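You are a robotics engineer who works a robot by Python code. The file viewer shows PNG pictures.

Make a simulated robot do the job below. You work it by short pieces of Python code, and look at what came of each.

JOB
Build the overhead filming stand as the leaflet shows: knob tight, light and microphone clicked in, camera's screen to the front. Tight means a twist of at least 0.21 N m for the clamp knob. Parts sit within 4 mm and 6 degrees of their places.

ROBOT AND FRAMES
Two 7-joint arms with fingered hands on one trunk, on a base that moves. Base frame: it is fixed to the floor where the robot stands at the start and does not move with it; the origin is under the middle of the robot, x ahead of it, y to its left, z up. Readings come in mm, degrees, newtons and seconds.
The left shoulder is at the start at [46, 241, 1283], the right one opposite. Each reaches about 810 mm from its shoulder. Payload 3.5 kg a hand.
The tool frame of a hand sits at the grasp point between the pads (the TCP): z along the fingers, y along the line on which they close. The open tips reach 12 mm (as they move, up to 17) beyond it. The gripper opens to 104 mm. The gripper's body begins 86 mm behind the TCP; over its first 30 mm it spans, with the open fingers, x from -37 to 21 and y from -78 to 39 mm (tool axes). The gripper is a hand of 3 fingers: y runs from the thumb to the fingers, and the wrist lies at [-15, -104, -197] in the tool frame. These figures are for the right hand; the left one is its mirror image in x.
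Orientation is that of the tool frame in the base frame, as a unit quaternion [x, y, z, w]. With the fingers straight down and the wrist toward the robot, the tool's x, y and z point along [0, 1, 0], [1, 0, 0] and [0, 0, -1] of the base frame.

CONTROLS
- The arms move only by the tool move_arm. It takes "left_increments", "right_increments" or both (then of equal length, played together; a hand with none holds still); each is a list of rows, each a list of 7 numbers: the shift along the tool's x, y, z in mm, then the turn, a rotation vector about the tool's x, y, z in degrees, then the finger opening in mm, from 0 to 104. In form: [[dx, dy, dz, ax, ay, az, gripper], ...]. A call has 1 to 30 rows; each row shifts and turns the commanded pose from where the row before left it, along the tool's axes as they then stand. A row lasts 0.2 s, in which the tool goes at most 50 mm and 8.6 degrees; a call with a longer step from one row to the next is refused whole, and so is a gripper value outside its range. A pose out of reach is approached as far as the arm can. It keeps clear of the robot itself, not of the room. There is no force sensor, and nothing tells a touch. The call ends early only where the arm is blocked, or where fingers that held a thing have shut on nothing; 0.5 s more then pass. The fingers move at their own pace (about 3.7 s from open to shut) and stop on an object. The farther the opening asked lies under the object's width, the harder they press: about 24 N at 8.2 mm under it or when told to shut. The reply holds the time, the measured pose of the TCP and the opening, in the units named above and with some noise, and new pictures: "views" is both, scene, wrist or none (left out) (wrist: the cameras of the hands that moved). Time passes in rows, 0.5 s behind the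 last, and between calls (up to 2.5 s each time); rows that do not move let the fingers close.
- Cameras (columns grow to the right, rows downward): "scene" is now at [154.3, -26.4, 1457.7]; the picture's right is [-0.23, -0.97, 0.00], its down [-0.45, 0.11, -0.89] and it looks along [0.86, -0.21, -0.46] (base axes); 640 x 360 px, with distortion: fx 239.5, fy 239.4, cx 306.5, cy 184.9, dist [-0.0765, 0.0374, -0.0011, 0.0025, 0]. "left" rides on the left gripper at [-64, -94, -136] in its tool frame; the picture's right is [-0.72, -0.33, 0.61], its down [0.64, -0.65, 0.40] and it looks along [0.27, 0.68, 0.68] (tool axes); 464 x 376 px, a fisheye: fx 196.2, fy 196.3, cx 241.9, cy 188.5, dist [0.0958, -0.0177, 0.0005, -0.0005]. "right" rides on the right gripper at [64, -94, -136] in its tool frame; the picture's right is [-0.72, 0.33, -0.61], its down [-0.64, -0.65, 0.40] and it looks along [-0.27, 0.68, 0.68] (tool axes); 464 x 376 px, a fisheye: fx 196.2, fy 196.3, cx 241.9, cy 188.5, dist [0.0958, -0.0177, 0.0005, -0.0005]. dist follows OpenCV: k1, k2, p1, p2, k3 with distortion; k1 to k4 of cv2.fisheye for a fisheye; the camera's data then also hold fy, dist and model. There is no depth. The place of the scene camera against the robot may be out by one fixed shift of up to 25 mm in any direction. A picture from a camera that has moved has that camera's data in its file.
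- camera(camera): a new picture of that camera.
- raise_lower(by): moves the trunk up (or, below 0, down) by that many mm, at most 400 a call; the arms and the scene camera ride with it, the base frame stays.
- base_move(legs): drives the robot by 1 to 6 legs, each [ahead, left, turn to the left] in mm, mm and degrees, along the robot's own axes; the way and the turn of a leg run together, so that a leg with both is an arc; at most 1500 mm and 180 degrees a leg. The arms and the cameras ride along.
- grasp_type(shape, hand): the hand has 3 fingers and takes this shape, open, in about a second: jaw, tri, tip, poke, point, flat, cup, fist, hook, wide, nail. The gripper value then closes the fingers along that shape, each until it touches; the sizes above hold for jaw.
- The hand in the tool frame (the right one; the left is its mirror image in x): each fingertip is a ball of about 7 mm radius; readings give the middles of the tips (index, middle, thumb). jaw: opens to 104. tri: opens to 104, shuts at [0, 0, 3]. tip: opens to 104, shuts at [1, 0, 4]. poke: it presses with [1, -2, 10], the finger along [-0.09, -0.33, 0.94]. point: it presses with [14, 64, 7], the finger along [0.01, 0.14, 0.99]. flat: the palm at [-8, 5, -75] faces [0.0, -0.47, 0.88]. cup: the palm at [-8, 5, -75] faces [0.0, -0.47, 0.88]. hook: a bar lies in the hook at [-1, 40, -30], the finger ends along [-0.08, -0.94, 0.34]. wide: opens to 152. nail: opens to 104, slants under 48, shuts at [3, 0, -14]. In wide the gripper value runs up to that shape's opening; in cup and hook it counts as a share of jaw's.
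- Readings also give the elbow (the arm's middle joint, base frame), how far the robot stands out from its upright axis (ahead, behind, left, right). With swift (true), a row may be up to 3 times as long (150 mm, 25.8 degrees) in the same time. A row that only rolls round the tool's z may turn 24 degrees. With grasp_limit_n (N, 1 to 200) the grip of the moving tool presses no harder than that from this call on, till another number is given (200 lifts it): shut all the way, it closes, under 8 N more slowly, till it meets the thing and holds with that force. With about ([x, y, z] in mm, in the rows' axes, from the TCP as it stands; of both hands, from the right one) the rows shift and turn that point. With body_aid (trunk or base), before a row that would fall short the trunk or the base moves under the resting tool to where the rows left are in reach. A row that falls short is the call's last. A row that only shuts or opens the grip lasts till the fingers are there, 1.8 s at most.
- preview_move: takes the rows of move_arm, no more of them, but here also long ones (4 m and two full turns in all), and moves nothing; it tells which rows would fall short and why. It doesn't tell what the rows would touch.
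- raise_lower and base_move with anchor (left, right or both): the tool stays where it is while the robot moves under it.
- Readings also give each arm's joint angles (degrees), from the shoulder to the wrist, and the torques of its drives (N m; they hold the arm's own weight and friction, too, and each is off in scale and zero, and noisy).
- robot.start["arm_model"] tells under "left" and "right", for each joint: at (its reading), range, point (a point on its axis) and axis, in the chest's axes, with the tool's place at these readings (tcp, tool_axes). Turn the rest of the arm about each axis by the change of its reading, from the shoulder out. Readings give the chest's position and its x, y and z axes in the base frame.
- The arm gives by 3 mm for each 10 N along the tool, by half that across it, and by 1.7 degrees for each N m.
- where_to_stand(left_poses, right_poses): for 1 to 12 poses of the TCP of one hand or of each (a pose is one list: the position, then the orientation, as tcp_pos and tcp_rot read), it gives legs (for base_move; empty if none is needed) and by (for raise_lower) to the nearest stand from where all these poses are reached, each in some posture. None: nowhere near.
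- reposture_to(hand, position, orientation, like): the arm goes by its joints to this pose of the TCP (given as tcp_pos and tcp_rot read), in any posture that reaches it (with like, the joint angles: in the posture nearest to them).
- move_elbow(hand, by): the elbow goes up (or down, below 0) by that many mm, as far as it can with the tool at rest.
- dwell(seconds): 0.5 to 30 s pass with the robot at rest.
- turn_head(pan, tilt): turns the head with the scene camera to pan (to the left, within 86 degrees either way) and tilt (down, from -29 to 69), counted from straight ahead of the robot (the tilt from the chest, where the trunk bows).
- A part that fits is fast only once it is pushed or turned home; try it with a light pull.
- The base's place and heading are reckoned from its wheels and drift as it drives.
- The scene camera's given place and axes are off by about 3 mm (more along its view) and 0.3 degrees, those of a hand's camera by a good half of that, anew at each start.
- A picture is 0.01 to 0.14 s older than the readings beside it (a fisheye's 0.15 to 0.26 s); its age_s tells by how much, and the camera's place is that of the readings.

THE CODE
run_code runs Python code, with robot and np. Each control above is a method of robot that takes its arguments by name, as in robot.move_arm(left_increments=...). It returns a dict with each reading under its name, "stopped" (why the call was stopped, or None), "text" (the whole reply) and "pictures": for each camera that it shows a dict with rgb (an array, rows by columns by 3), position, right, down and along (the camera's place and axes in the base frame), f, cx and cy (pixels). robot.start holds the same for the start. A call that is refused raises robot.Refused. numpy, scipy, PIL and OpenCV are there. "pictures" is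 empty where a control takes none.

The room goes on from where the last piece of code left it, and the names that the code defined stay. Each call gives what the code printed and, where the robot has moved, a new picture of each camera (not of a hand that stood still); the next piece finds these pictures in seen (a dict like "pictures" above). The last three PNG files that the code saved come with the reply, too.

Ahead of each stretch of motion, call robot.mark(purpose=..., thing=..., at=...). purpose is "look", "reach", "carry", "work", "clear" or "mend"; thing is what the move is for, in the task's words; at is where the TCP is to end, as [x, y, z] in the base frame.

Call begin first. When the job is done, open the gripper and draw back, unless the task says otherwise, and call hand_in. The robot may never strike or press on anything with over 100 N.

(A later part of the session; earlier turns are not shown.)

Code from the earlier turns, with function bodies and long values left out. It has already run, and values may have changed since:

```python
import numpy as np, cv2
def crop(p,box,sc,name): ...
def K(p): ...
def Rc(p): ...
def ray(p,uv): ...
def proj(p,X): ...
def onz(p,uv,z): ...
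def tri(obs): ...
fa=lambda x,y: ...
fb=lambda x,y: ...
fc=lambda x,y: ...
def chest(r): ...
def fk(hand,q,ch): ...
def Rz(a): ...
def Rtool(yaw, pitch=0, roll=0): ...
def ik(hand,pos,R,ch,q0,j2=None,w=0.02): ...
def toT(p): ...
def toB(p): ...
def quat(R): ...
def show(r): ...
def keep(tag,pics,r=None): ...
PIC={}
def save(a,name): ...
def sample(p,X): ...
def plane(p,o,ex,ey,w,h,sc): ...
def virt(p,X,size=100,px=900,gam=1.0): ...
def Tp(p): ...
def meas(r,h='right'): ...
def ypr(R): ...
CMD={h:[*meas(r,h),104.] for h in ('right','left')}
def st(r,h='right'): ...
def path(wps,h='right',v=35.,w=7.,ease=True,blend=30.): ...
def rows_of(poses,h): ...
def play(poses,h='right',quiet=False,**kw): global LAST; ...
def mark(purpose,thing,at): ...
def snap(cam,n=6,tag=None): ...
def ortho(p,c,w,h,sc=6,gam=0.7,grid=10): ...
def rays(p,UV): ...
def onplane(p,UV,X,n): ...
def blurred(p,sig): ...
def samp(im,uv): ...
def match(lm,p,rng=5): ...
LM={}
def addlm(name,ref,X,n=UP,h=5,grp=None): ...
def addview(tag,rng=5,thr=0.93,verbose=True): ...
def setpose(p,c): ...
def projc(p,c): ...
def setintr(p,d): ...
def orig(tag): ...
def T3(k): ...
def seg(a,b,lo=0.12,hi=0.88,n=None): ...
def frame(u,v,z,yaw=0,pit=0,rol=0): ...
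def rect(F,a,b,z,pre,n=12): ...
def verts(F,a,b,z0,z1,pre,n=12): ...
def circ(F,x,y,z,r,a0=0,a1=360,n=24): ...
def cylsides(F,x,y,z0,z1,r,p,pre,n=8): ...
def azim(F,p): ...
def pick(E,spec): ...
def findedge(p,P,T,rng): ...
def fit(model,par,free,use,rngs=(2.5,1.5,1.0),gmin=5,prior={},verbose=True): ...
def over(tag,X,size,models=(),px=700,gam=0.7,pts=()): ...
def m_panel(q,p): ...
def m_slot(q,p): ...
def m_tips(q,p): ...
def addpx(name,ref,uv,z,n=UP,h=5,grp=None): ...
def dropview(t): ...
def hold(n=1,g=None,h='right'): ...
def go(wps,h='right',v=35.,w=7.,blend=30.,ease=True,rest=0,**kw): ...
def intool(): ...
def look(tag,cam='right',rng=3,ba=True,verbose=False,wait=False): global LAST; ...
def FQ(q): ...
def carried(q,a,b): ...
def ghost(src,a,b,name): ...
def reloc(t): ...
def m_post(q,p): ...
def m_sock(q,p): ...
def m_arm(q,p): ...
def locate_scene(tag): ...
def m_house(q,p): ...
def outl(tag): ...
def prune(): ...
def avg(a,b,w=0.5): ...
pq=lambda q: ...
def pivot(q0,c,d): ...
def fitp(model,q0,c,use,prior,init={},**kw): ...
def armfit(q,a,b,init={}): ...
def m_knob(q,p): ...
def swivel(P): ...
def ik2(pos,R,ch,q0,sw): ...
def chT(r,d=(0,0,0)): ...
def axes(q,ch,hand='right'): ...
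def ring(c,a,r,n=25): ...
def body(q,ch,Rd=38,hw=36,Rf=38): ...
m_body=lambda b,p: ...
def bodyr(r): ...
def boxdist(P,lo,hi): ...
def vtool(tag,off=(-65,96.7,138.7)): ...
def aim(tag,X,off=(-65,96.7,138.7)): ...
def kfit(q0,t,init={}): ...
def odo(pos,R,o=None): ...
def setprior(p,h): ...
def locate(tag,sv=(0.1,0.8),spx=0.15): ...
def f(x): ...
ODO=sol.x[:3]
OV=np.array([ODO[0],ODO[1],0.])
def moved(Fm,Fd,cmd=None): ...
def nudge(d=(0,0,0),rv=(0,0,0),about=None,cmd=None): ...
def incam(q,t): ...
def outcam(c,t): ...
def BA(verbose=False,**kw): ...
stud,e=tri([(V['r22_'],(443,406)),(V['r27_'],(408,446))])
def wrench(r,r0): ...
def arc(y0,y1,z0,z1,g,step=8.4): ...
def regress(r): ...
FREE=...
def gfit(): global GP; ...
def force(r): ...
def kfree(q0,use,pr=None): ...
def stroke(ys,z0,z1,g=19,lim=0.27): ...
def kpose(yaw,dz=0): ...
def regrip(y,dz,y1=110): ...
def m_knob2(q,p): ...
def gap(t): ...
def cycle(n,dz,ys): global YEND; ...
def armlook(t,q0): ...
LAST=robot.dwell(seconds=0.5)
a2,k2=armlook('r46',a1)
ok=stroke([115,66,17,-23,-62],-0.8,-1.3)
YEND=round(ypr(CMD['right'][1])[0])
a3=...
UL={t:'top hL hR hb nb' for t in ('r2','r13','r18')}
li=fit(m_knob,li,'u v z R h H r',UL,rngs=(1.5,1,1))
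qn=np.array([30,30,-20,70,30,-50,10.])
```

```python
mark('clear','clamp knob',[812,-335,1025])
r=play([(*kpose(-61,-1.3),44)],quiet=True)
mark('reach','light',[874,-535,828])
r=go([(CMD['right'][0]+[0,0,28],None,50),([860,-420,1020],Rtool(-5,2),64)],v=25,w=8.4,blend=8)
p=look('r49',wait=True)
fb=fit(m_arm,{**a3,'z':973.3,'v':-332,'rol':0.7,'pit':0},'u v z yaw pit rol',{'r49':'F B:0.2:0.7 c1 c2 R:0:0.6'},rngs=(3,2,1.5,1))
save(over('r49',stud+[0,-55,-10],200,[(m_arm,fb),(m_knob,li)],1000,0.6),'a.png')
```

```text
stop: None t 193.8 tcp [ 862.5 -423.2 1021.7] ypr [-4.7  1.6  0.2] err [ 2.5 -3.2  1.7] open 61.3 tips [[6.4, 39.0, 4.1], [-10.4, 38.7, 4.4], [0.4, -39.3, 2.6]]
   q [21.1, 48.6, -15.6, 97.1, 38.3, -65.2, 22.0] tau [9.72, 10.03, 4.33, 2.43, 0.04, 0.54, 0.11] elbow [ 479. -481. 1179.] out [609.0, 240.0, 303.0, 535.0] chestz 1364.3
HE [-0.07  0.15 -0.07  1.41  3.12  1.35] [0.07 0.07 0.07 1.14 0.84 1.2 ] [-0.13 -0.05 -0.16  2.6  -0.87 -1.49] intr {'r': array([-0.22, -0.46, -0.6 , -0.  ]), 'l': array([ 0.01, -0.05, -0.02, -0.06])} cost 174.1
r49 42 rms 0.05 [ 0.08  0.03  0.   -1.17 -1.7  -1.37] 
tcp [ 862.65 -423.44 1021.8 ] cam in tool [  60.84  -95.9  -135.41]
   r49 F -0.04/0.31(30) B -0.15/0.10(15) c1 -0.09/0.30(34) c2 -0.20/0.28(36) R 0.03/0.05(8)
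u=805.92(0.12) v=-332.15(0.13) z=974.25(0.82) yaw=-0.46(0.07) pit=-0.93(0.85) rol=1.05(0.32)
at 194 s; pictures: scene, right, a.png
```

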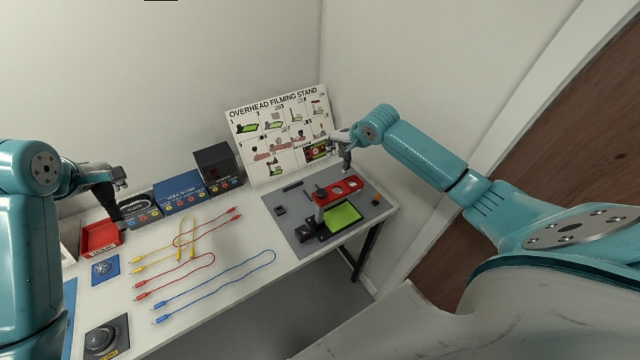

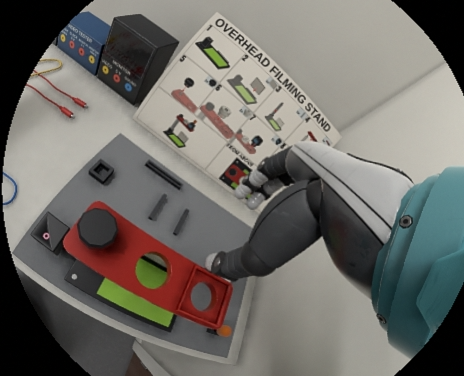

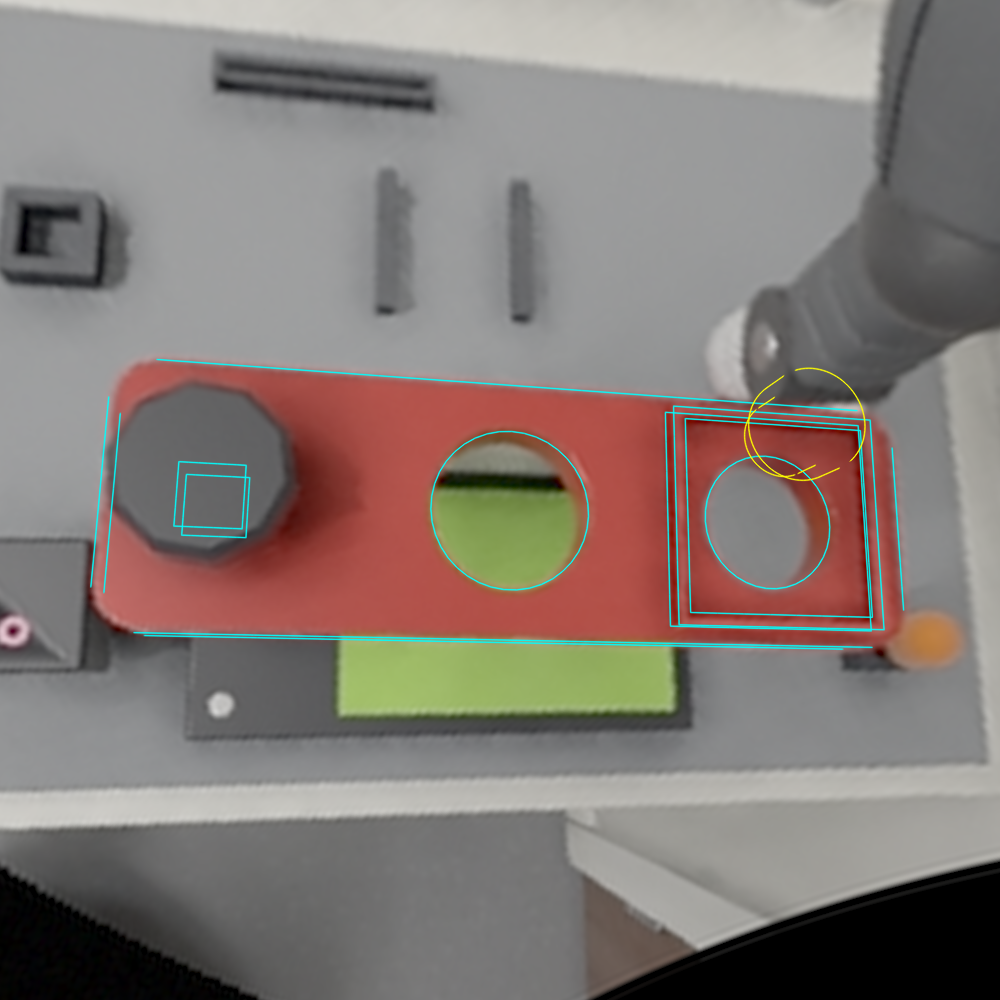

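```python
PIC['r49']['loose']=2.5
r=go([([872,-531,1000],Rtool(14,2),66)],v=35)
if r['stands out'][3]<600 and not r['stopped']:
    r=robot.raise_lower(by=-75); LAST=r; st(r)
    for h in ('right','left'): CMD[h][:2]=meas(r,h)
    p=look('r50',ba=False,rng=5)
    save(over('r50',[874,-538,830],160,[(m_knob,li)],800,0.8),'a.png')
```

```text
stop: None t 195.9 tcp [ 872.3 -533.2 1004. ] ypr [14.3  1.8  0.3] err [ 0.3 -2.2  4. ] open 63.9 tips [[6.1, 40.1, 4.0], [-11.4, 40.3, 3.6], [-0.9, -41.8, 3.2]]
   q [31.4, 51.8, -15.2, 63.1, 72.3, -57.1, -32.7] tau [10.02, 11.28, 4.02, 2.3, 0.43, 0.4, 0.0] elbow [ 502. -494. 1210.] out [609.0, 240.0, 303.0, 605.0] chestz 1364.3
at 196 s; pictures: scene, right
```

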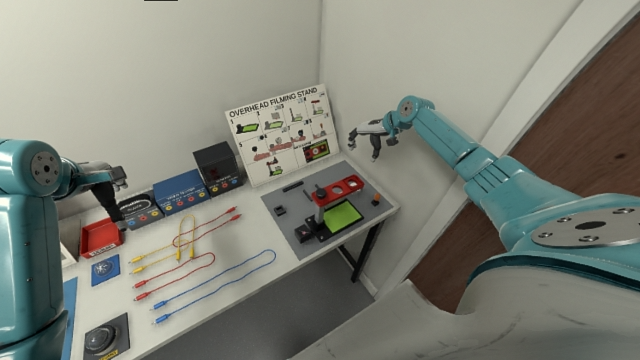

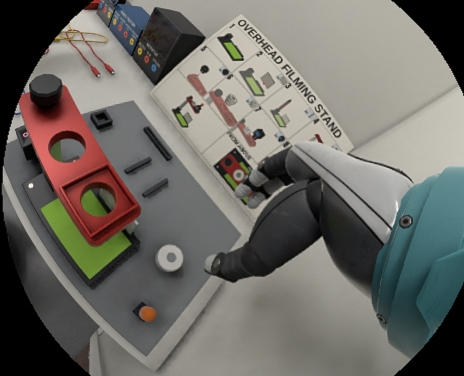

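```python
p=look('r50',wait=True); PIC['r50']['loose']=2.5
fb=fit(m_arm,fb,'u v z yaw pit rol',{'r49':'F B:0.2:0.7 c1 c2 R:0:0.6','r50':'F:0.2:1 B:0.2:0.7 c1 c2'},rngs=(2,1.5,1))
li2=fit(m_knob,li,'u v',{'r50':'top hL hR hb'},rngs=(2,1.5,1))
print('table right edge',onz(p,(200,315),800),onz(p,(170,352),800))
r=robot.raise_lower(by=-75); LAST=r; st(r)
for h in ('right','left'): CMD[h][:2]=meas(r,h)
p=look('r51',rng=4)
li2=fit(m_knob,li,'u v',{'r51':'top hL hR hb'},rngs=(2,1.5,1)); print(p['position'])
save(over('r51',[874,-538,830],160,[(m_knob,li)],800,0.8),'a.png')
```

```text
HE [-0.09  0.15 -0.06  1.6   2.82  1.32] [0.07 0.07 0.06 1.14 0.84 1.2 ] [-0.12 -0.06 -0.17  2.1  -0.85 -1.63] intr {'r': array([-0.26, -0.42, -0.56, -0.01]), 'l': array([ 0.02, -0.03, -0.03, -0.07])} cost 187.5
r50 41 rms 0.07 [-0.01 -0.03  0.04 -1.72 -2.54 -0.26] 
tcp [ 872.19 -533.11 1003.7 ] cam in tool [  60.65  -93.95 -133.87]
   r49 F -0.01/0.30(30) B -0.31/0.09(15) c1 -0.07/0.30(34) c2 -0.19/0.28(36) R 0.02/0.11(8)
   r50 F -0.23/0.68(22) B 0.00/0.09(15) c1 -0.20/0.32(35) c2 -0.41/0.27(36)
u=805.96(0.08) v=-332.27(0.06) z=974.34(0.24) yaw=-0.48(0.06) pit=-2.51(0.39) rol=0.95(0.15)
   r50 top 0.13/0.14(16) hL 0.02/0.07(6) hR -0.08/0.07(6) hb 0.17/0.23(16)
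u=873.97(0.13) v=-538.49(0.12)
table right edge [ 850.61 -650.45  800.  ] [ 770.49 -648.24  800.  ]
stop: None t 197.9 tcp [ 871.8 -533.6  928.5] ypr [14.3  1.9  0.4] err [ -0.2  -2.6 -71.5] open 63.9 tips [[6.1, 40.1, 4.0], [-11.4, 40.3, 3.6], [-0.9, -41.8, 3.2]]
   q [28.0, 50.3, -7.0, 67.4, 68.4, -60.1, -32.2] tau [10.16, 11.76, 3.53, 2.45, 0.43, 0.55, 0.02] elbow [ 503. -491. 1122.] out [609.0, 240.0, 296.0, 605.0] chestz 1288.2
HE [-0.11  0.16 -0.06  1.65  2.72  1.31] [0.07 0.07 0.06 1.14 0.84 1.2 ] [-0.13 -0.05 -0.17  2.16 -1.05 -1.64] intr {'r': array([-0.22, -0.42, -0.59, -0.01]), 'l': array([ 0.01, -0.02, -0.04, -0.07])} cost 195.6
r51 37 rms 0.06 [-0.1   0.01  0.   -1.93 -1.99  0.99] 
tcp [ 871.82 -533.63  928.5 ] cam in tool [  61.14  -93.86 -133.67]
   r51 top -0.03/0.17(16) hL 0.08/0.21(6) hR 0.15/0.05(6) hb 0.03/0.24(18)
u=873.76(0.11) v=-538.68(0.09)
[ 761.79 -499.5  1059.43]
at 198 s; pictures: scene, right, left, a.png
```

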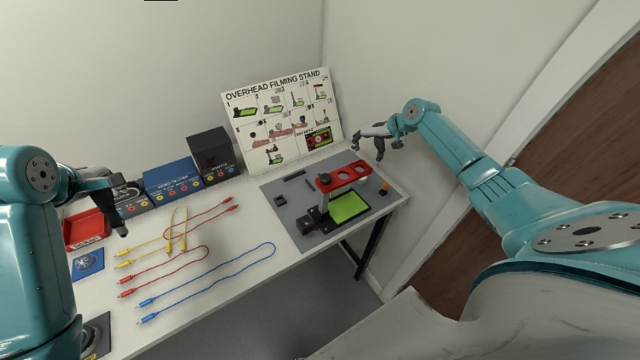

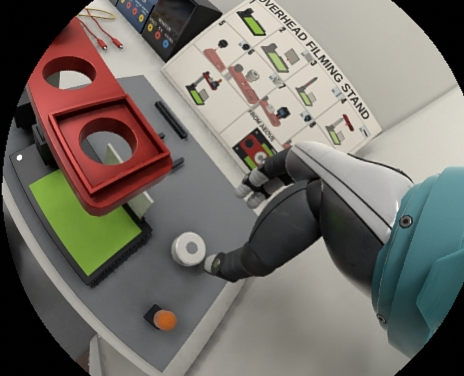

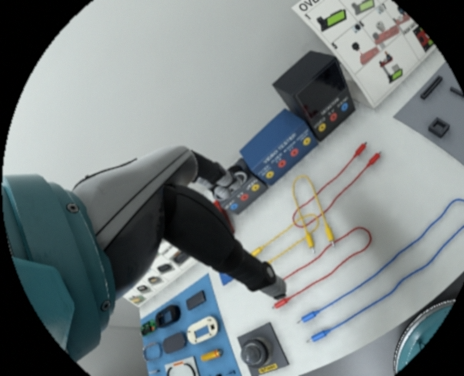

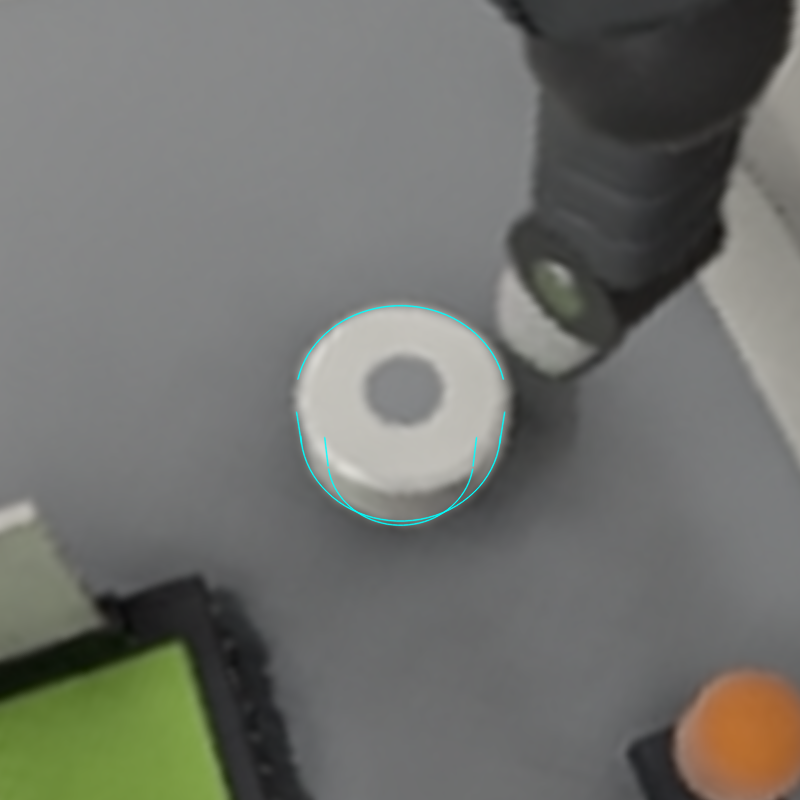

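```python
def odo_update(tags):
    global ODO,OV
    d=np.mean([PIC[t]['R0']@PIC[t]['c'][3:] for t in tags],0); print('odo step',d); d[2]=0
    ODO=ODO+[d[0],d[1],0]; OV=np.array([ODO[0],ODO[1],0.])
    for t in tags: PIC[t]['pos0']=PIC[t]['pos0']+d; PIC[t]['c'][3:]-=PIC[t]['R0'].T@d
odo_update(['r49','r50','r51'])
GO=(-65,94.6,138.2)
G=np.array([li2['u'],li2['v'],827.3]); tp=aim('r51',G,GO); print(tp)
r=go([(tp+[0,0,22],None,66)],v=28)
p=look('r52',wait=True,ba=False)
li2=fit(m_knob,li2,'u v',{'r52':'top:0.3:1 hL hb:0:0.5'},rngs=(2,1.5,1)); print(p['position'],vtool('r52',GO)[0])
save(over('r52',G,110,[(m_knob,li2)],800,0.8),'a.png')
```

```text
odo step [0.18 2.7  0.17]
[ 872.05 -535.26  831.93]
stop: None t 199.1 tcp [ 872.1 -532.8  852.7] ypr [14.2  1.8  0.5] err [ 0.   2.5 -1.2] open 63.9 tips [[6.1, 40.1, 4.0], [-11.4, 40.3, 3.6], [-0.5, -41.3, 3.2]]
   q [29.4, 43.6, -8.2, 53.6, 69.5, -52.7, -44.3] tau [9.91, 12.07, 3.17, 2.5, 0.42, 0.44, -0.03] elbow [ 518. -464. 1101.] out [609.0, 240.0, 296.0, 609.0] chestz 1288.2
r52 18 rms 0.05 [ 0.01  0.03 -0.09 -0.75  1.12 -0.05] 
tcp [ 871.84 -532.9   854.1 ] cam in tool [  59.8   -95.23 -133.6 ]
   r52 top 0.02/0.17(12) hL -0.03/0.13(6) hb -0.03/0.27(9)
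u=873.80(0.14) v=-538.35(0.09)
[ 761.05 -500.41  985.12] [ 872.8  -537.8   849.52]
at 200 s; pictures: scene, right, a.png
```

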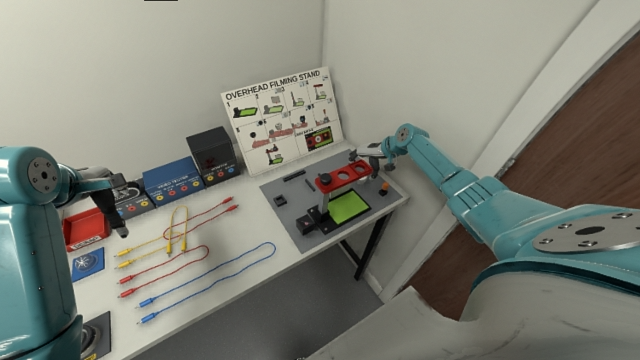

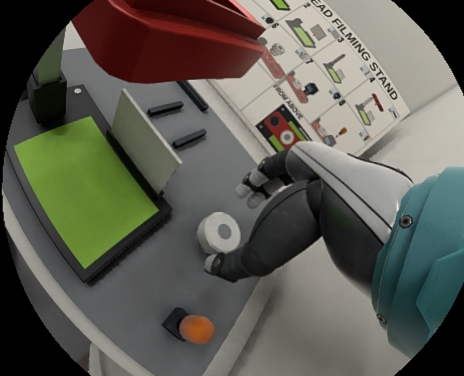

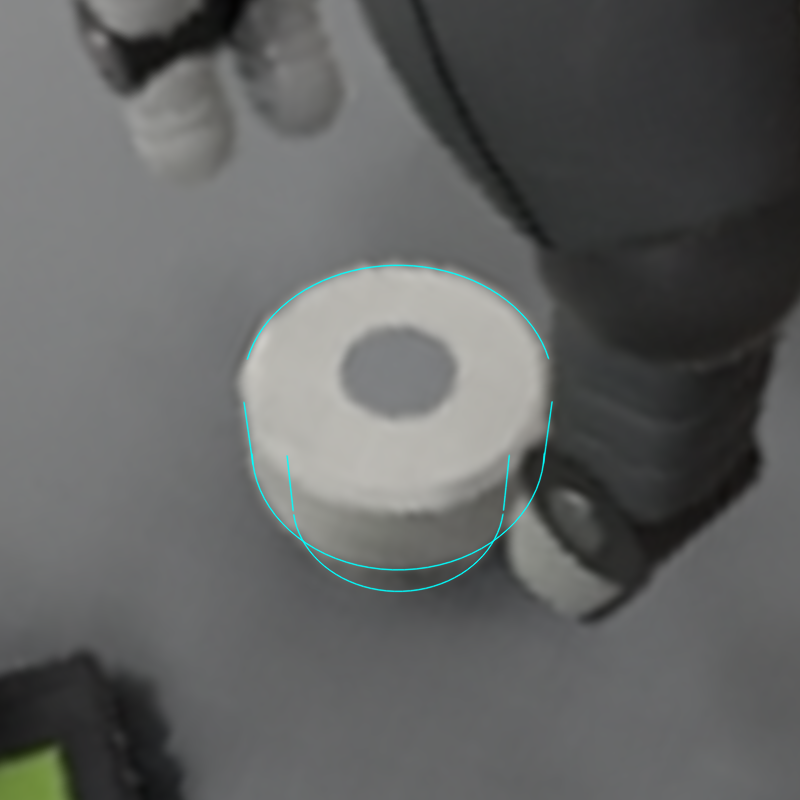

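```python
LM['light']['live']=False
G=np.array([li2['u'],li2['v'],826.8]); tp=aim('r52',G,GO)
r=go([(tp,None,62)],v=12)
p=look('r53',wait=True,ba=False); print(vtool('r53',GO)[0])
li3=fit(m_knob,li2,'u v',{'r53':'top:0.4:1 hL hb:0:0.5'},rngs=(2,1.5,1))
if np.hypot(li3['u']-li2['u'],li3['v']-li2['v'])<1.5:
    tp=aim('r53',[li3['u'],li3['v'],826.8],GO); R=CMD['right'][1]
    r=play([(tp,R,56),(tp,R,30),(tp,R,30)])
    mark('carry','light',[806,-388,990])
    r=go([(tp+[-1,-1,40],None,None)],v=16)
    p=look('r54',wait=True,ba=False)
    hl=carried(li3,'r53','r54')
    save(np.hstack([over('r54',FQ(hl)(0,0,-10),90,m,700,0.9) for m in ([],[(m_knob,hl)])]),'a.png')
```

```text
stop: None t 200.5 tcp [ 873.6 -534.8  829.8] ypr [14.2  1.8  0.5] err [ 0.6  1.  -1.4] open 62.0 tips [[6.3, 38.1, 4.2], [-10.7, 38.2, 3.4], [-0.3, -40.0, 3.7]]
   q [31.9, 41.0, -8.4, 46.0, 70.6, -50.6, -50.5] tau [10.62, 10.78, 2.48, 2.85, 0.37, 0.37, 0.11] elbow [ 531. -457. 1096.] out [609.0, 240.0, 296.0, 611.0] chestz 1288.1
r53 21 rms 0.06 [ 0.04  0.02  0.01 -0.32  0.28 -0.67] 
tcp [ 873.74 -534.86  829.9 ] cam in tool [  60.58  -95.08 -134.77]
[ 874.51 -538.75  826.34]
   r53 top 0.04/0.13(10) hL 0.04/0.26(6) hb -0.03/0.26(9)
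u=873.98(0.13) v=-538.75(0.10)
stop: None t 203.2 tcp [ 873.5 -535.9  829.8] ypr [14.3  1.8  0.3] err [ 1.  -0.1 -1.9] open 33.6 tips [[6.3, 24.0, 3.6], [-10.1, 22.5, 3.1], [-0.1, -25.5, 2.1]]
   q [31.8, 41.1, -8.3, 46.3, 70.6, -50.7, -50.3] tau [10.32, 11.39, 2.68, 2.81, 0.44, 0.3, 0.03] elbow [ 528. -455. 1098.] out [609.0, 240.0, 296.0, 611.0] chestz 1288.1
stop: None t 204.5 tcp [ 871.  -537.7  871.2] ypr [14.3  1.8  0.3] err [-0.5 -0.8 -0.5] open 33.6 tips [[6.3, 24.0, 3.6], [-11.2, 23.4, 4.1], [-0.1, -25.5, 2.1]]
   q [28.9, 45.4, -7.6, 57.0, 69.1, -54.7, -41.5] tau [9.63, 12.38, 3.41, 3.04, 0.49, 0.32, 0.08] elbow [ 512. -474. 1105.] out [609.0, 240.0, 296.0, 611.0] chestz 1288.1
r54 20 rms 0.03 [ 0.04  0.03  0.    0.43 -0.3  -0.05] 
tcp [ 870.72 -537.79  871.  ] cam in tool [  61.46  -93.5  -135.52]
at 205 s; pictures: scene, right, a.png
```

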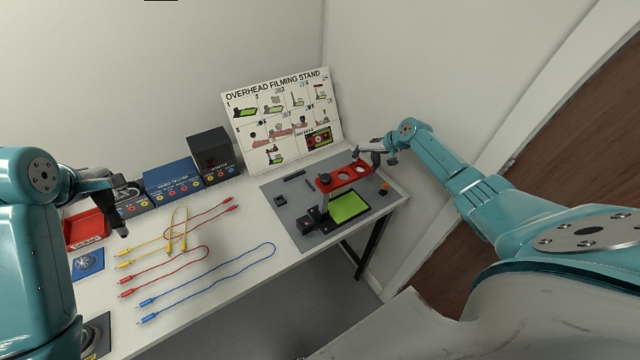

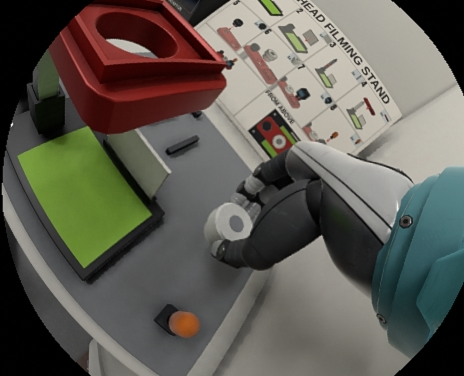

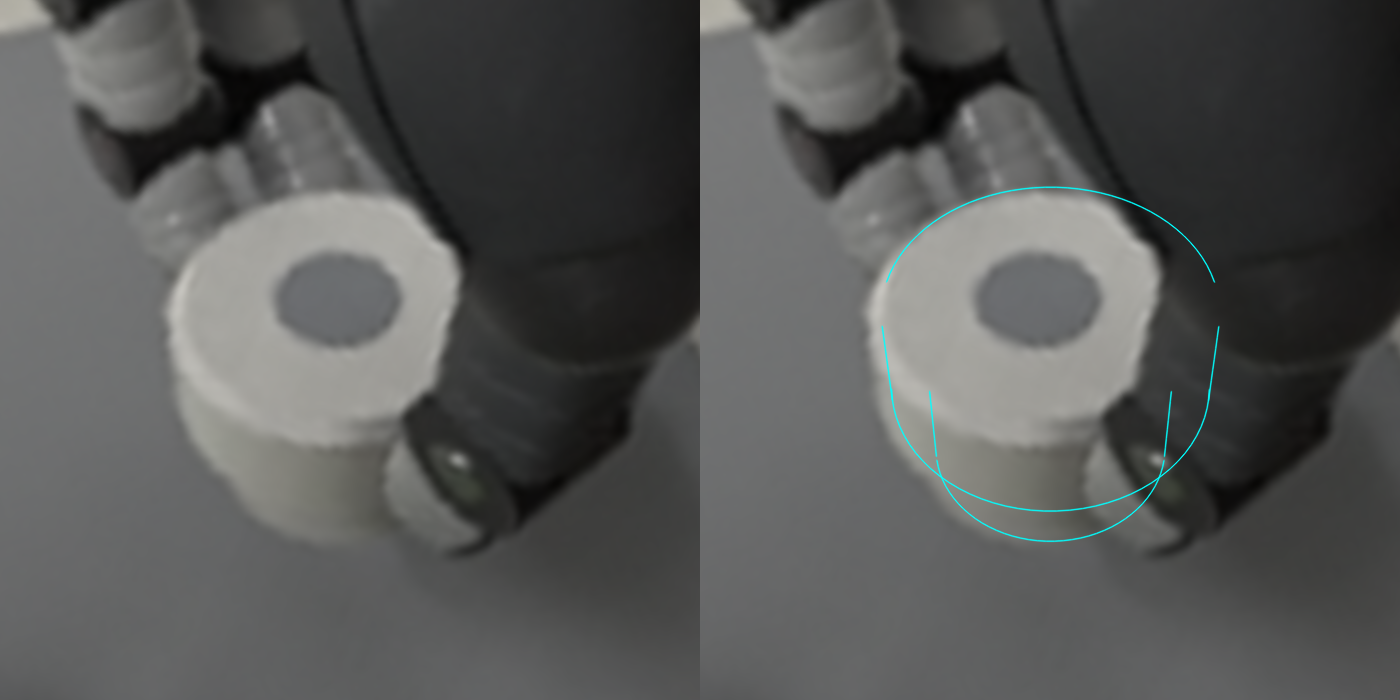

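```python
def m_light(q,p): return {**m_knob(q,p),'dot':circ(FQ(q),0,0,q['dz'],q['rd'])}
li3=fit(m_light,{**li3,'dz':0.8,'rd':8},'u v dz rd H',{'r53':'top:0.4:1 hL hb:0:0.5 dot nb:0.1:0.6','r52':'top:0.3:1 hL dot nb','r51':'top hL hR dot','r23':'top hL hR dot','r16':'dot'},rngs=(2,1.5,1))
ULH='top:0.4:1 hL hb:0:0.2 nb:0.15:0.55 dot'
def lfit(q0,t,init={},use=ULH):
    q=fitp(m_light,q0,FQ(q0)(0,0,-6),{t:use},dict(rx=2,ry=2,tx=3,ty=3,tz=0.6),init,rngs=(2,1.5,1)); pq(q); print('bottom',FQ(q)(0,0,-q['H'])); return q
hl=lfit(carried(li3,'r53','r54'),'r54',dict(ty=1.3))
fb=fit(m_arm,{**fb,'pit':-0.7},'u v z yaw pit rol',{'r49':'F B:0.2:0.7 c1 c2 R:0:0.6','r50':'F:0.2:1 B:0.2:0.7 c1 c2','r51':'F:0.5:1 c1 c2 R'},rngs=(2,1.5,1))
H1=FQ(fb)(0,-fb['y1'],0); print('hole',H1)
tp,R=moved(FQ({**hl,'yaw':0,'pit':hl['pit']*.6,'rol':hl['rol']*.6}),frame(H1[0],H1[1],H1[2]+31+9,-9,-0.7,0.9)); print(tp,ypr(R))
r=go([([868,-536,985],None,None),([850,-490,1025],R,None),(tp+[3,-6,10],R,None),(tp,R,None)],v=30,blend=12)
p=look('r55',wait=True,ba=False)
hl2=lfit(carried(hl,'r54','r55'),'r55')
fb2=fit(m_arm,fb,'u v yaw',{'r55':'F:0:0.4 F:0.7:1 Fb:0:0.4 Fb:0.7:1 L:0:0.4 c1:0.3:0.5 B:0.25:0.4'},rngs=(2,1.5,1)); print(FQ(fb2)(0,-fb['y1'],0))
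save(np.hstack([over('r55',H1+[0,0,10],110,m,800,0.8) for m in ([],[(m_light,hl2),(m_arm,fb2)])]),'a.png')
```

```text
r53 top 0.16/0.16(10) hL 0.25/0.26(6) hb -0.01/0.20(9) dot 0.08/0.23(24) nb 0.04/0.14(7)
   r52 top 0.25/0.17(12) hL -0.20/0.10(6) dot 0.04/0.16(24) nb -0.08/0.31(13)
   r51 top 0.15/0.13(16) hL 0.16/0.20(6) hR 0.35/0.05(6) dot 0.03/0.16(24)
   r23 top 0.21/0.29(16) hL -0.31/0.13(6) hR 0.03/0.11(6) dot -0.06/0.10(24)
   r16 dot -0.08/0.15(24)
u=874.16(0.04) v=-538.62(0.04) dz=0.56(0.08) rd=7.94(0.03) H=30.58(0.31)
   r54 top 0.14/0.17(10) hL -0.19/0.15(6) hb -0.12/0.22(4) nb 0.12/0.15(7) dot 0.04/0.16(24)
rx=-0.07(0.54) ry=0.45(0.47) tx=0.42(0.50) ty=1.31(0.12) tz=-0.85(0.56)
{'u': 872.97, 'v': -539.08, 'z': 874.1, 'yaw': -0.05, 'pit': 0.41, 'rol': -0.06}
bottom [ 872.75 -539.11  843.52]
   r49 F -0.05/0.28(30) B -0.22/0.10(15) c1 -0.12/0.30(34) c2 -0.20/0.27(36) R 0.05/0.11(8)
   r50 F 0.19/0.75(24) B 0.09/0.11(15) c1 -0.28/0.28(36) c2 -0.47/0.24(36)
   r51 F 0.07/0.50(15) c1 0.12/0.42(32) c2 -0.23/0.41(27) R -0.24/0.16(10)
u=806.11(0.07) v=-332.31(0.04) z=974.09(0.14) yaw=-0.51(0.05) pit=-1.96(0.23) rol=0.82(0.09)
hole [ 805.62 -390.32  973.26]
[ 804.45 -387.94 1010.86] [5.26 3.03 1.07]
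stop: None t 207.6 tcp [ 805.3 -386.7 1009.9] ypr [5.1 3.  0.9] err [ 0.9  1.2 -1. ] open 33.8 tips [[6.3, 24.0, 3.6], [-11.2, 23.4, 4.1], [-0.1, -25.5, 2.1]]
   q [9.5, 55.2, -1.4, 119.0, 47.9, -72.0, 20.4] tau [7.44, 10.19, 4.18, 2.13, 0.02, 0.52, 0.08] elbow [ 440. -507. 1118.] out [609.0, 240.0, 296.0, 564.0] chestz 1288.1
r55 42 rms 0.09 [ 0.02  0.01  0.01  0.62 -0.02 -0.13] 
tcp [ 805.5  -386.78 1010.  ] cam in tool [  60.46  -94.34 -135.24]
   r55 top 0.20/0.23(10) hL -0.15/0.13(6) hb -0.17/0.10(4) nb 0.10/0.28(7) dot -0.00/0.14(24)
rx=0.30(0.49) ry=-0.15(0.50) tx=0.39(0.42) ty=-0.11(0.16) tz=-0.43(0.48)
{'u': 807.15, 'v': -389.64, 'z': 1012.39, 'yaw': -9.12, 'pit': -0.65, 'rol': 1.15}
bottom [ 807.59 -389.09  981.82]
   r55 F 0.12/0.07(21) Fb -0.06/0.16(21) L -0.18/0.04(5) c1 -0.33/0.23(8) B -0.45/0.71(3)
u=806.67(0.08) v=-332.29(0.14) yaw=-0.63(0.07)
[ 806.06 -390.3   973.26]
at 208 s; pictures: scene, right, a.png
```

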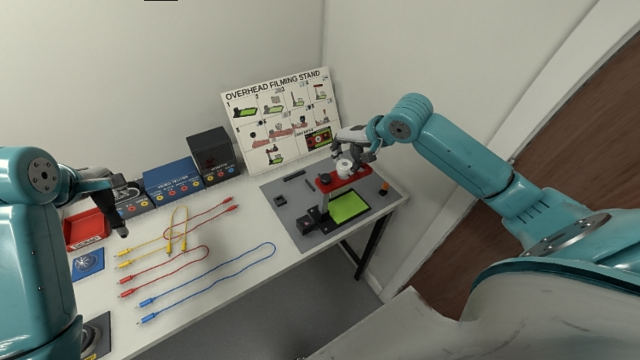

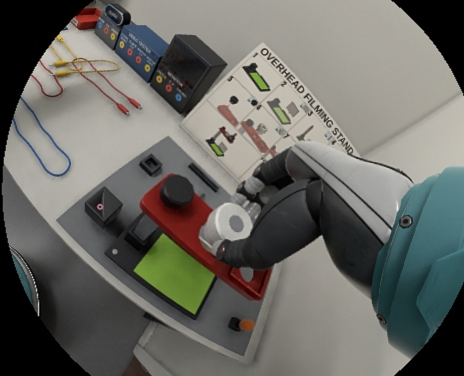

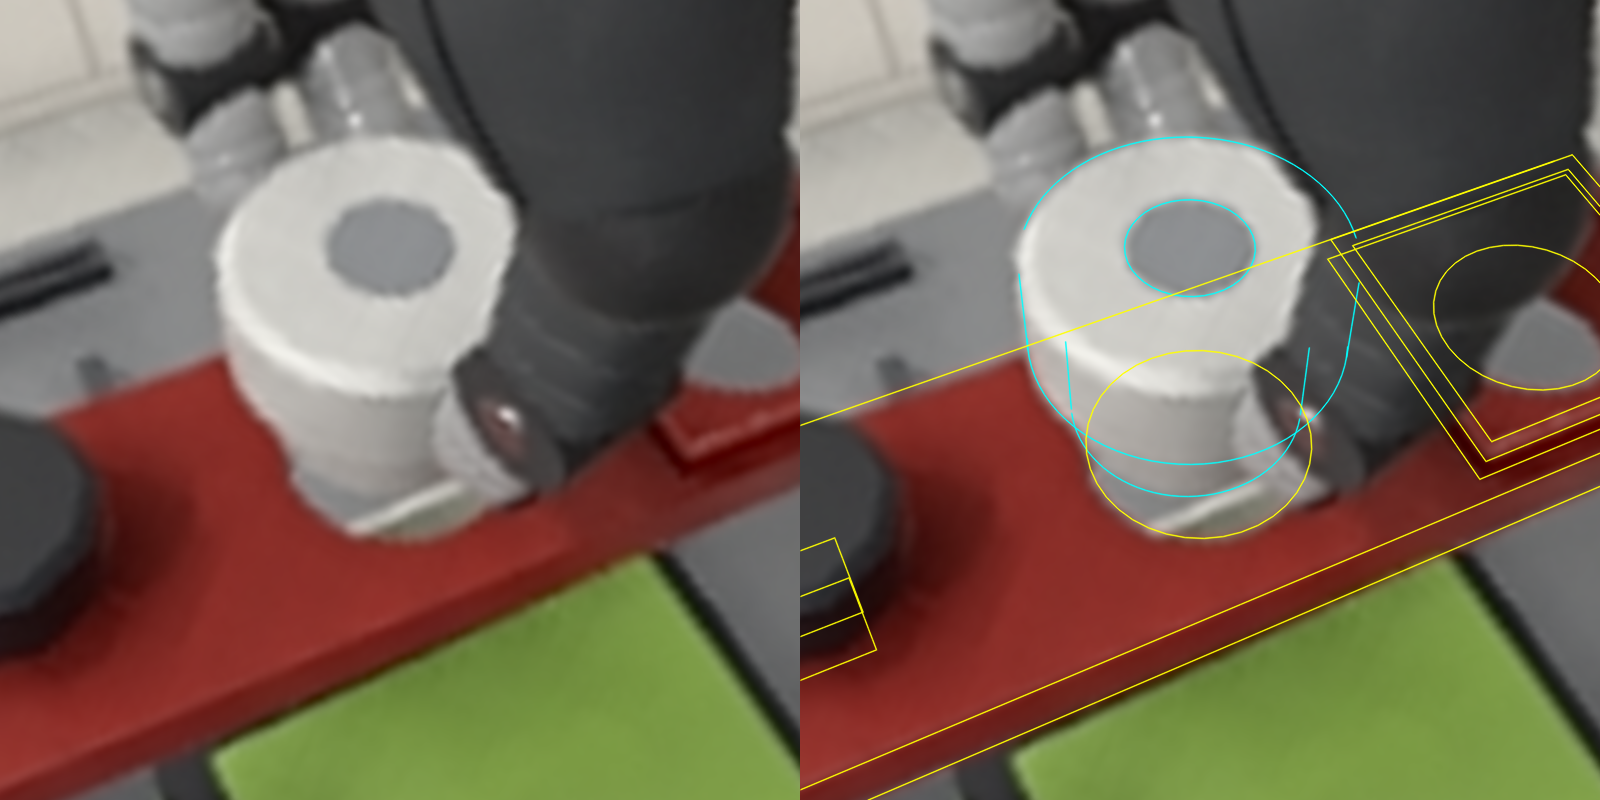

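```python
FREE+=[PIC[t]['r'] for t in ('r32','r49','r50','r51','r52','r53','r55')]; gfit()
tp,R=nudge((-1.4,-1.3,-6))
r=go([(tp,R,None)],v=3,quiet=True)
p=look('r56',wait=True,ba=False); q=carried(hl2,'r55','r56'); b=FQ(q)(0,0,-q['H']); print('bottom',b)
H1=FQ(fb2)(0,-fb['y1'],0); d=H1-b+[0.15,-0.1,0]; print(d)
tp,R=nudge((0.8*d[0],0.8*d[1],-1))
r=play([(tp,R,30),(tp+[0,0,-2.5],R,30),(tp+[0,0,-5.5],R,30)]); print(force(r))
p=look('r57',wait=True,ba=False); q=carried(hl2,'r55','r57'); b=FQ(q)(0,0,-q['H']); print('bottom',b)
save(np.hstack([over('r57',H1+[0,0,10],110,m,800,0.8) for m in ([],[(m_light,q),(m_arm,fb2)])]),'a.png')
```

```text
resid [0.38 0.78 0.11 0.16 0.03 0.07 0.03]
r56 42 rms 0.09 [ 0.06 -0.01  0.02  0.51 -0.46  0.1 ] 
tcp [ 803.32 -388.71 1003.8 ] cam in tool [  61.57  -93.73 -135.88]
bottom [ 805.95 -389.82  976.32]
[ 0.26 -0.58 -3.06]
stop: None t 211.4 tcp [ 804.3 -390.   996.1] ypr [5.2 2.8 0.9] err [ 1.  -0.2 -2.3] open 34.9 tips [[6.3, 24.0, 3.6], [-11.2, 23.4, 4.1], [-0.3, -25.8, 3.7]]
   q [7.7, 54.7, -1.3, 118.3, 47.0, -70.1, 19.6] tau [7.47, 10.94, 4.4, 2.38, 0.11, 0.53, 0.12] elbow [ 435. -503. 1115.] out [609.0, 240.0, 296.0, 562.0] chestz 1288.1
[ 0.99 -0.21 -0.92  0.06]
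r57 41 rms 0.06 [ 0.04 -0.   -0.02  0.29 -0.87 -1.06] 
tcp [ 804.22 -389.83  996.4 ] cam in tool [  61.51  -94.28 -136.5 ]
bottom [ 806.27 -390.98  969.48]
at 212 s; pictures: scene, right, a.png
```

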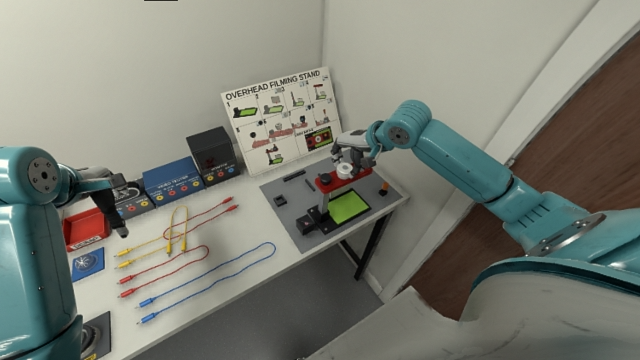

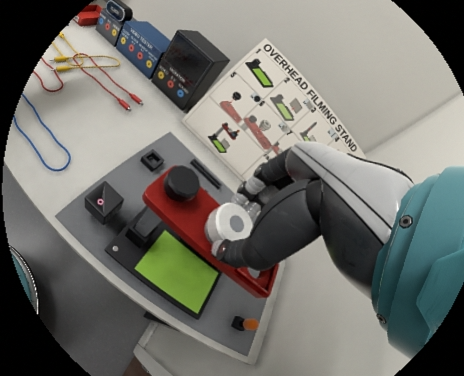

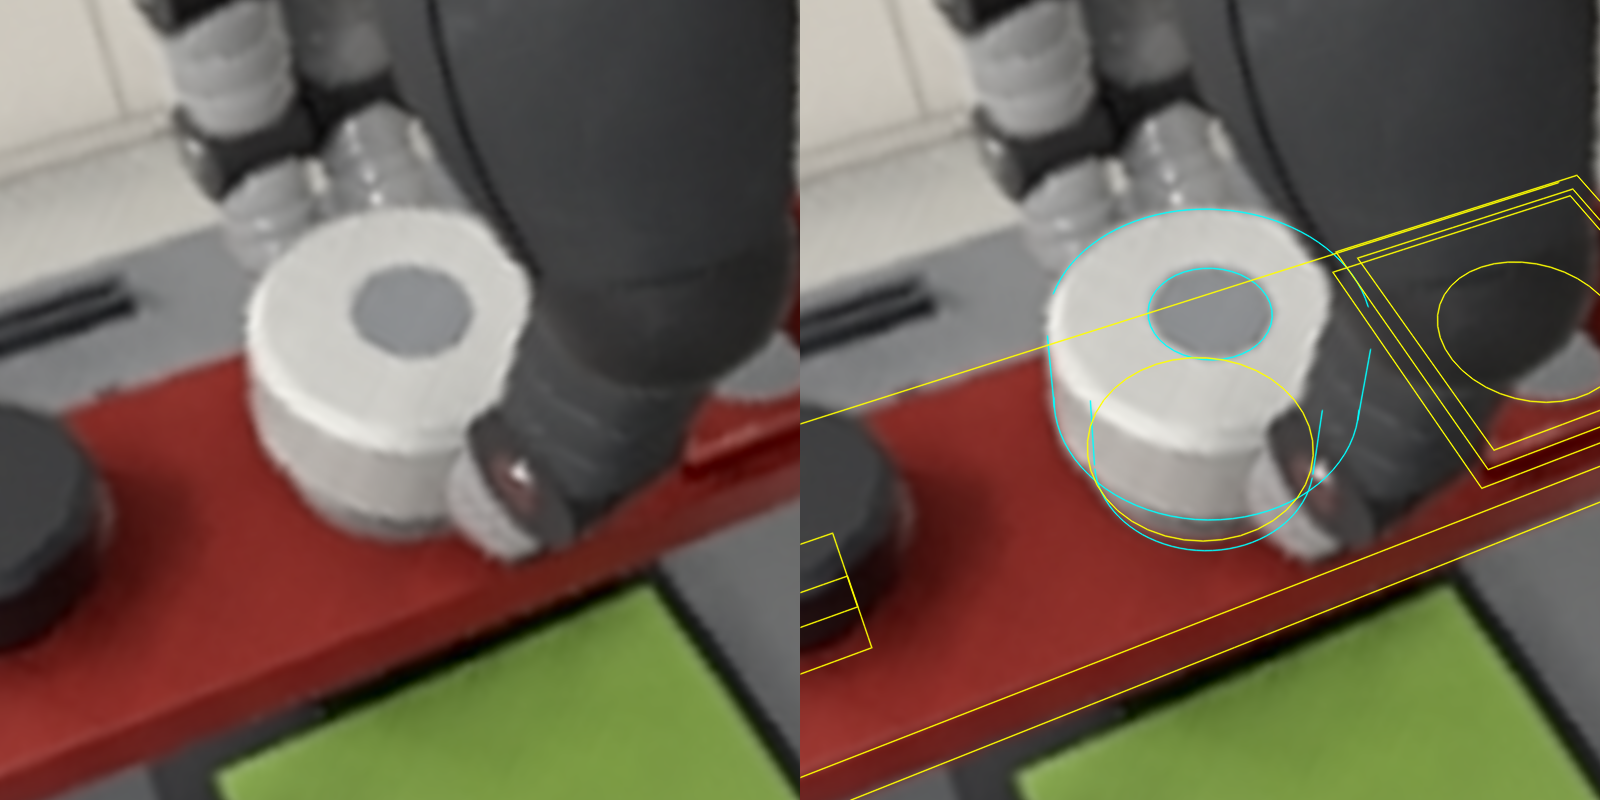

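```python
mark('work','light',CMD['right'][0]+[1.5,0,-13])
def press(steps,lim,g=None,v=3.):
    for d in steps:
        tp,R=nudge(d if np.ndim(d) else (0,0,d)); r=go([(tp,R,g)],v=v,ease=False,quiet=True); F=force(r)
        print('cmd z %.1f'%tp[2],'tcp',meas(r)[0],'F',F,'open',r['right_opening'],'chest',r['chest position'][2],r['stopped'])
        if r['stopped'] or abs(F[2])>lim: break
    return r
r=press([(1.5,0,-9),-3,-3,-3],13)
p=look('r58',wait=True,ba=False); q=carried(hl2,'r55','r58'); pq(q); q=lfit(q,'r58',use='top:0.4:1 hL hb:0:0.5 dot')
fb3=fit(m_arm,fb2,'u yaw rol',{'r58':'F:0:0.4 F:0.7:1 Fb:0:0.4 Fb:0.7:1 L:0:0.4 B:0.25:0.4 R:0:0.5'},rngs=(3,2,1.5,1)); print(FQ(fb3)(0,-fb['y1'],0))
save(np.hstack([over('r58',H1+[0,0,10],110,m,800,0.8) for m in ([],[(m_light,q),(m_arm,fb3)])]),'a.png')
```

```text
cmd z 989.4 tcp [ 804.21 -388.89  987.1 ] F [-0.74  0.04  1.03 -0.04] open 33.5 chest 1288.1 None
cmd z 986.4 tcp [ 805.45 -389.27  987.3 ] F [-0.51  0.53  3.18 -0.05] open 33.6 chest 1288.2 None
cmd z 983.4 tcp [ 805.25 -388.9   986.8 ] F [-1.04  0.11  5.09 -0.03] open 33.1 chest 1288.2 None
cmd z 980.4 tcp [ 804.88 -389.41  985.  ] F [ 0.67 -0.42  7.48  0.03] open 34.4 chest 1288.2 None
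r58 42 rms 0.06 [ 0.02  0.02  0.01  0.11 -1.06 -0.08] 
tcp [ 804.66 -389.45  985.  ] cam in tool [  61.37  -93.8  -135.28]
{'u': 806.71, 'v': -391.21, 'z': 987.38, 'yaw': -9.14, 'pit': -0.86, 'rol': 1.1}
   r58 top 0.21/0.37(10) hL -0.25/0.15(6) hb 0.00/0.15(9) dot -0.08/0.13(24)
rx=0.33(0.57) ry=1.09(0.57) tx=0.08(0.51) ty=-0.02(0.19) tz=0.93(0.58)
{'u': 806.91, 'v': -391.26, 'z': 988.31, 'yaw': -9.14, 'pit': 0.27, 'rol': 1.25}
bottom [ 806.88 -390.58  957.74]
   r58 F 0.08/0.11(21) Fb -0.08/0.09(21) L -0.90/0.00(3) B 0.08/0.00(1) R 0.02/0.19(6)
u=806.82(0.07) yaw=-0.08(0.08) rol=0.80(0.09)
[ 806.77 -390.31  973.28]
at 215 s; pictures: scene, right, a.png
```

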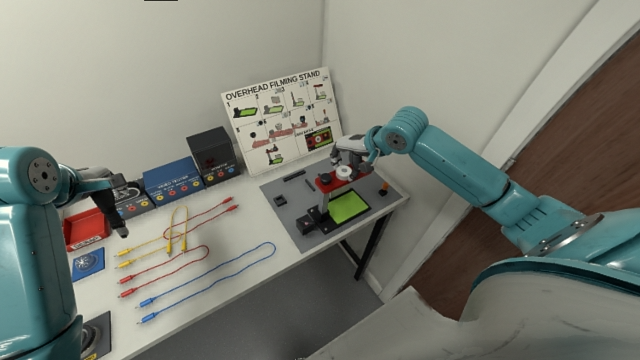

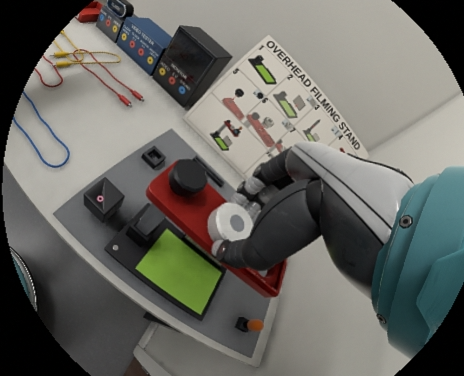

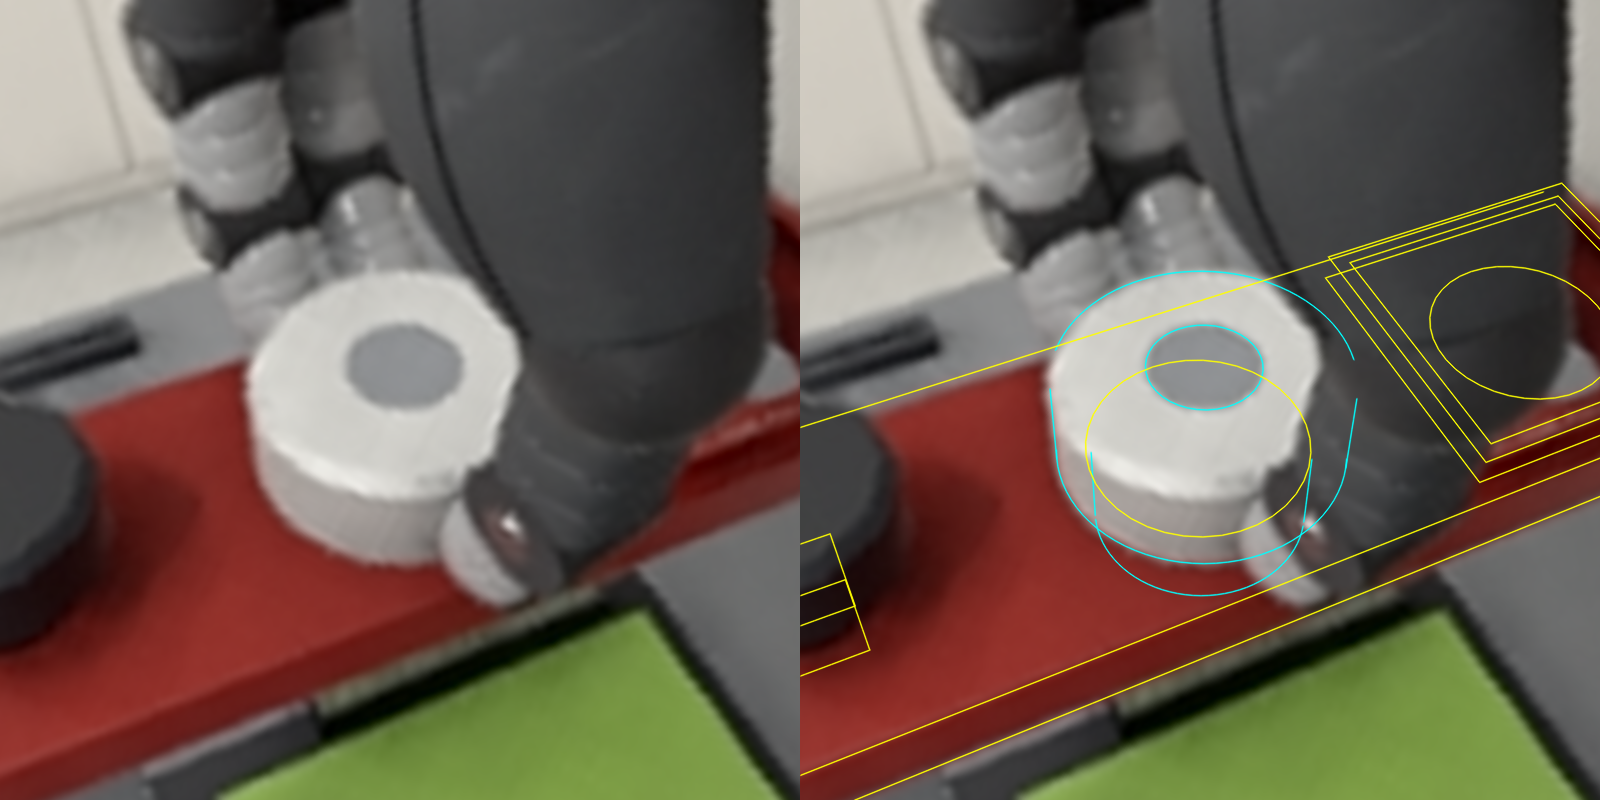

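```python
r=press([(0.5,0,-4)],20)
r=press([8,4,3],2.2,v=4) if False else None
tp,R=nudge((0,0,15.5)); r=go([(tp,R,None)],v=4); print(force(r))
p=look('r59',wait=True,ba=False); q=carried(q,'r58','r59'); pq(q); q=lfit(q,'r59',use='top:0.4:1 hL hb:0:0.5 dot')
fb4=fit(m_arm,fb3,'z yaw rol',{'r59':'F:0:0.4 F:0.7:1 Fb:0:0.4 Fb:0.7:1 L:0:0.4 B:0.25:0.4 R:0:0.5'},rngs=(4,3,2,1.5,1),prior=dict(yaw=0.5)); print(FQ(fb4)(0,-fb['y1'],0))
save(np.hstack([over(t,H1+[0,0,10],110,[(m_arm,fb3)],800,0.8) for t in ('r58','r59')]),'a.png')
```

```text
cmd z 976.4 tcp [ 805.67 -389.56  985.2 ] F [-1.51 -0.18 13.19  0.01] open 34.5 chest 1290.1 None
stop: None t 217.1 tcp [ 805.7 -388.2  988.7] ypr [5.3 2.7 1. ] err [ 0.4  1.5 -3.2] open 32.0 tips [[6.3, 24.0, 3.6], [-11.2, 23.4, 4.1], [0.8, -27.2, 2.7]]
   q [7.7, 54.1, -2.2, 117.3, 46.4, -69.2, 19.2] tau [9.07, 12.3, 5.59, 2.45, -0.2, 1.13, 0.06] elbow [ 435. -506. 1115.] out [609.0, 240.0, 296.0, 560.0] chestz 1288.9
[-1.46  0.61 -2.82 -0.03]
r59 42 rms 0.06 [ 0.04 -0.03 -0.01  0.69 -0.01 -0.88] 
tcp [ 805.81 -388.45  988.8 ] cam in tool [  60.36  -94.4  -136.27]
{'u': 807.61, 'v': -391.12, 'z': 993.01, 'yaw': -8.98, 'pit': 0.65, 'rol': 1.25}
   r59 top 0.15/0.25(10) hL -0.11/0.17(6) hb 0.01/0.16(9) dot 0.00/0.20(24)
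rx=-0.29(0.58) ry=1.07(0.59) tx=-1.22(0.49) ty=0.54(0.18) tz=-0.77(0.58)
{'u': 806.5, 'v': -390.55, 'z': 992.24, 'yaw': -8.99, 'pit': 1.67, 'rol': 0.8}
bottom [ 805.69 -389.99  961.68]
   r59 F 0.09/0.10(21) Fb -0.06/0.14(21) L -0.67/0.14(5) B -0.12/0.00(1) R 0.01/0.15(6)
z=977.51(0.13) yaw=0.09(0.07) rol=1.06(0.10)
[ 806.95 -390.3   976.43]
at 218 s; pictures: scene, right, a.png
```

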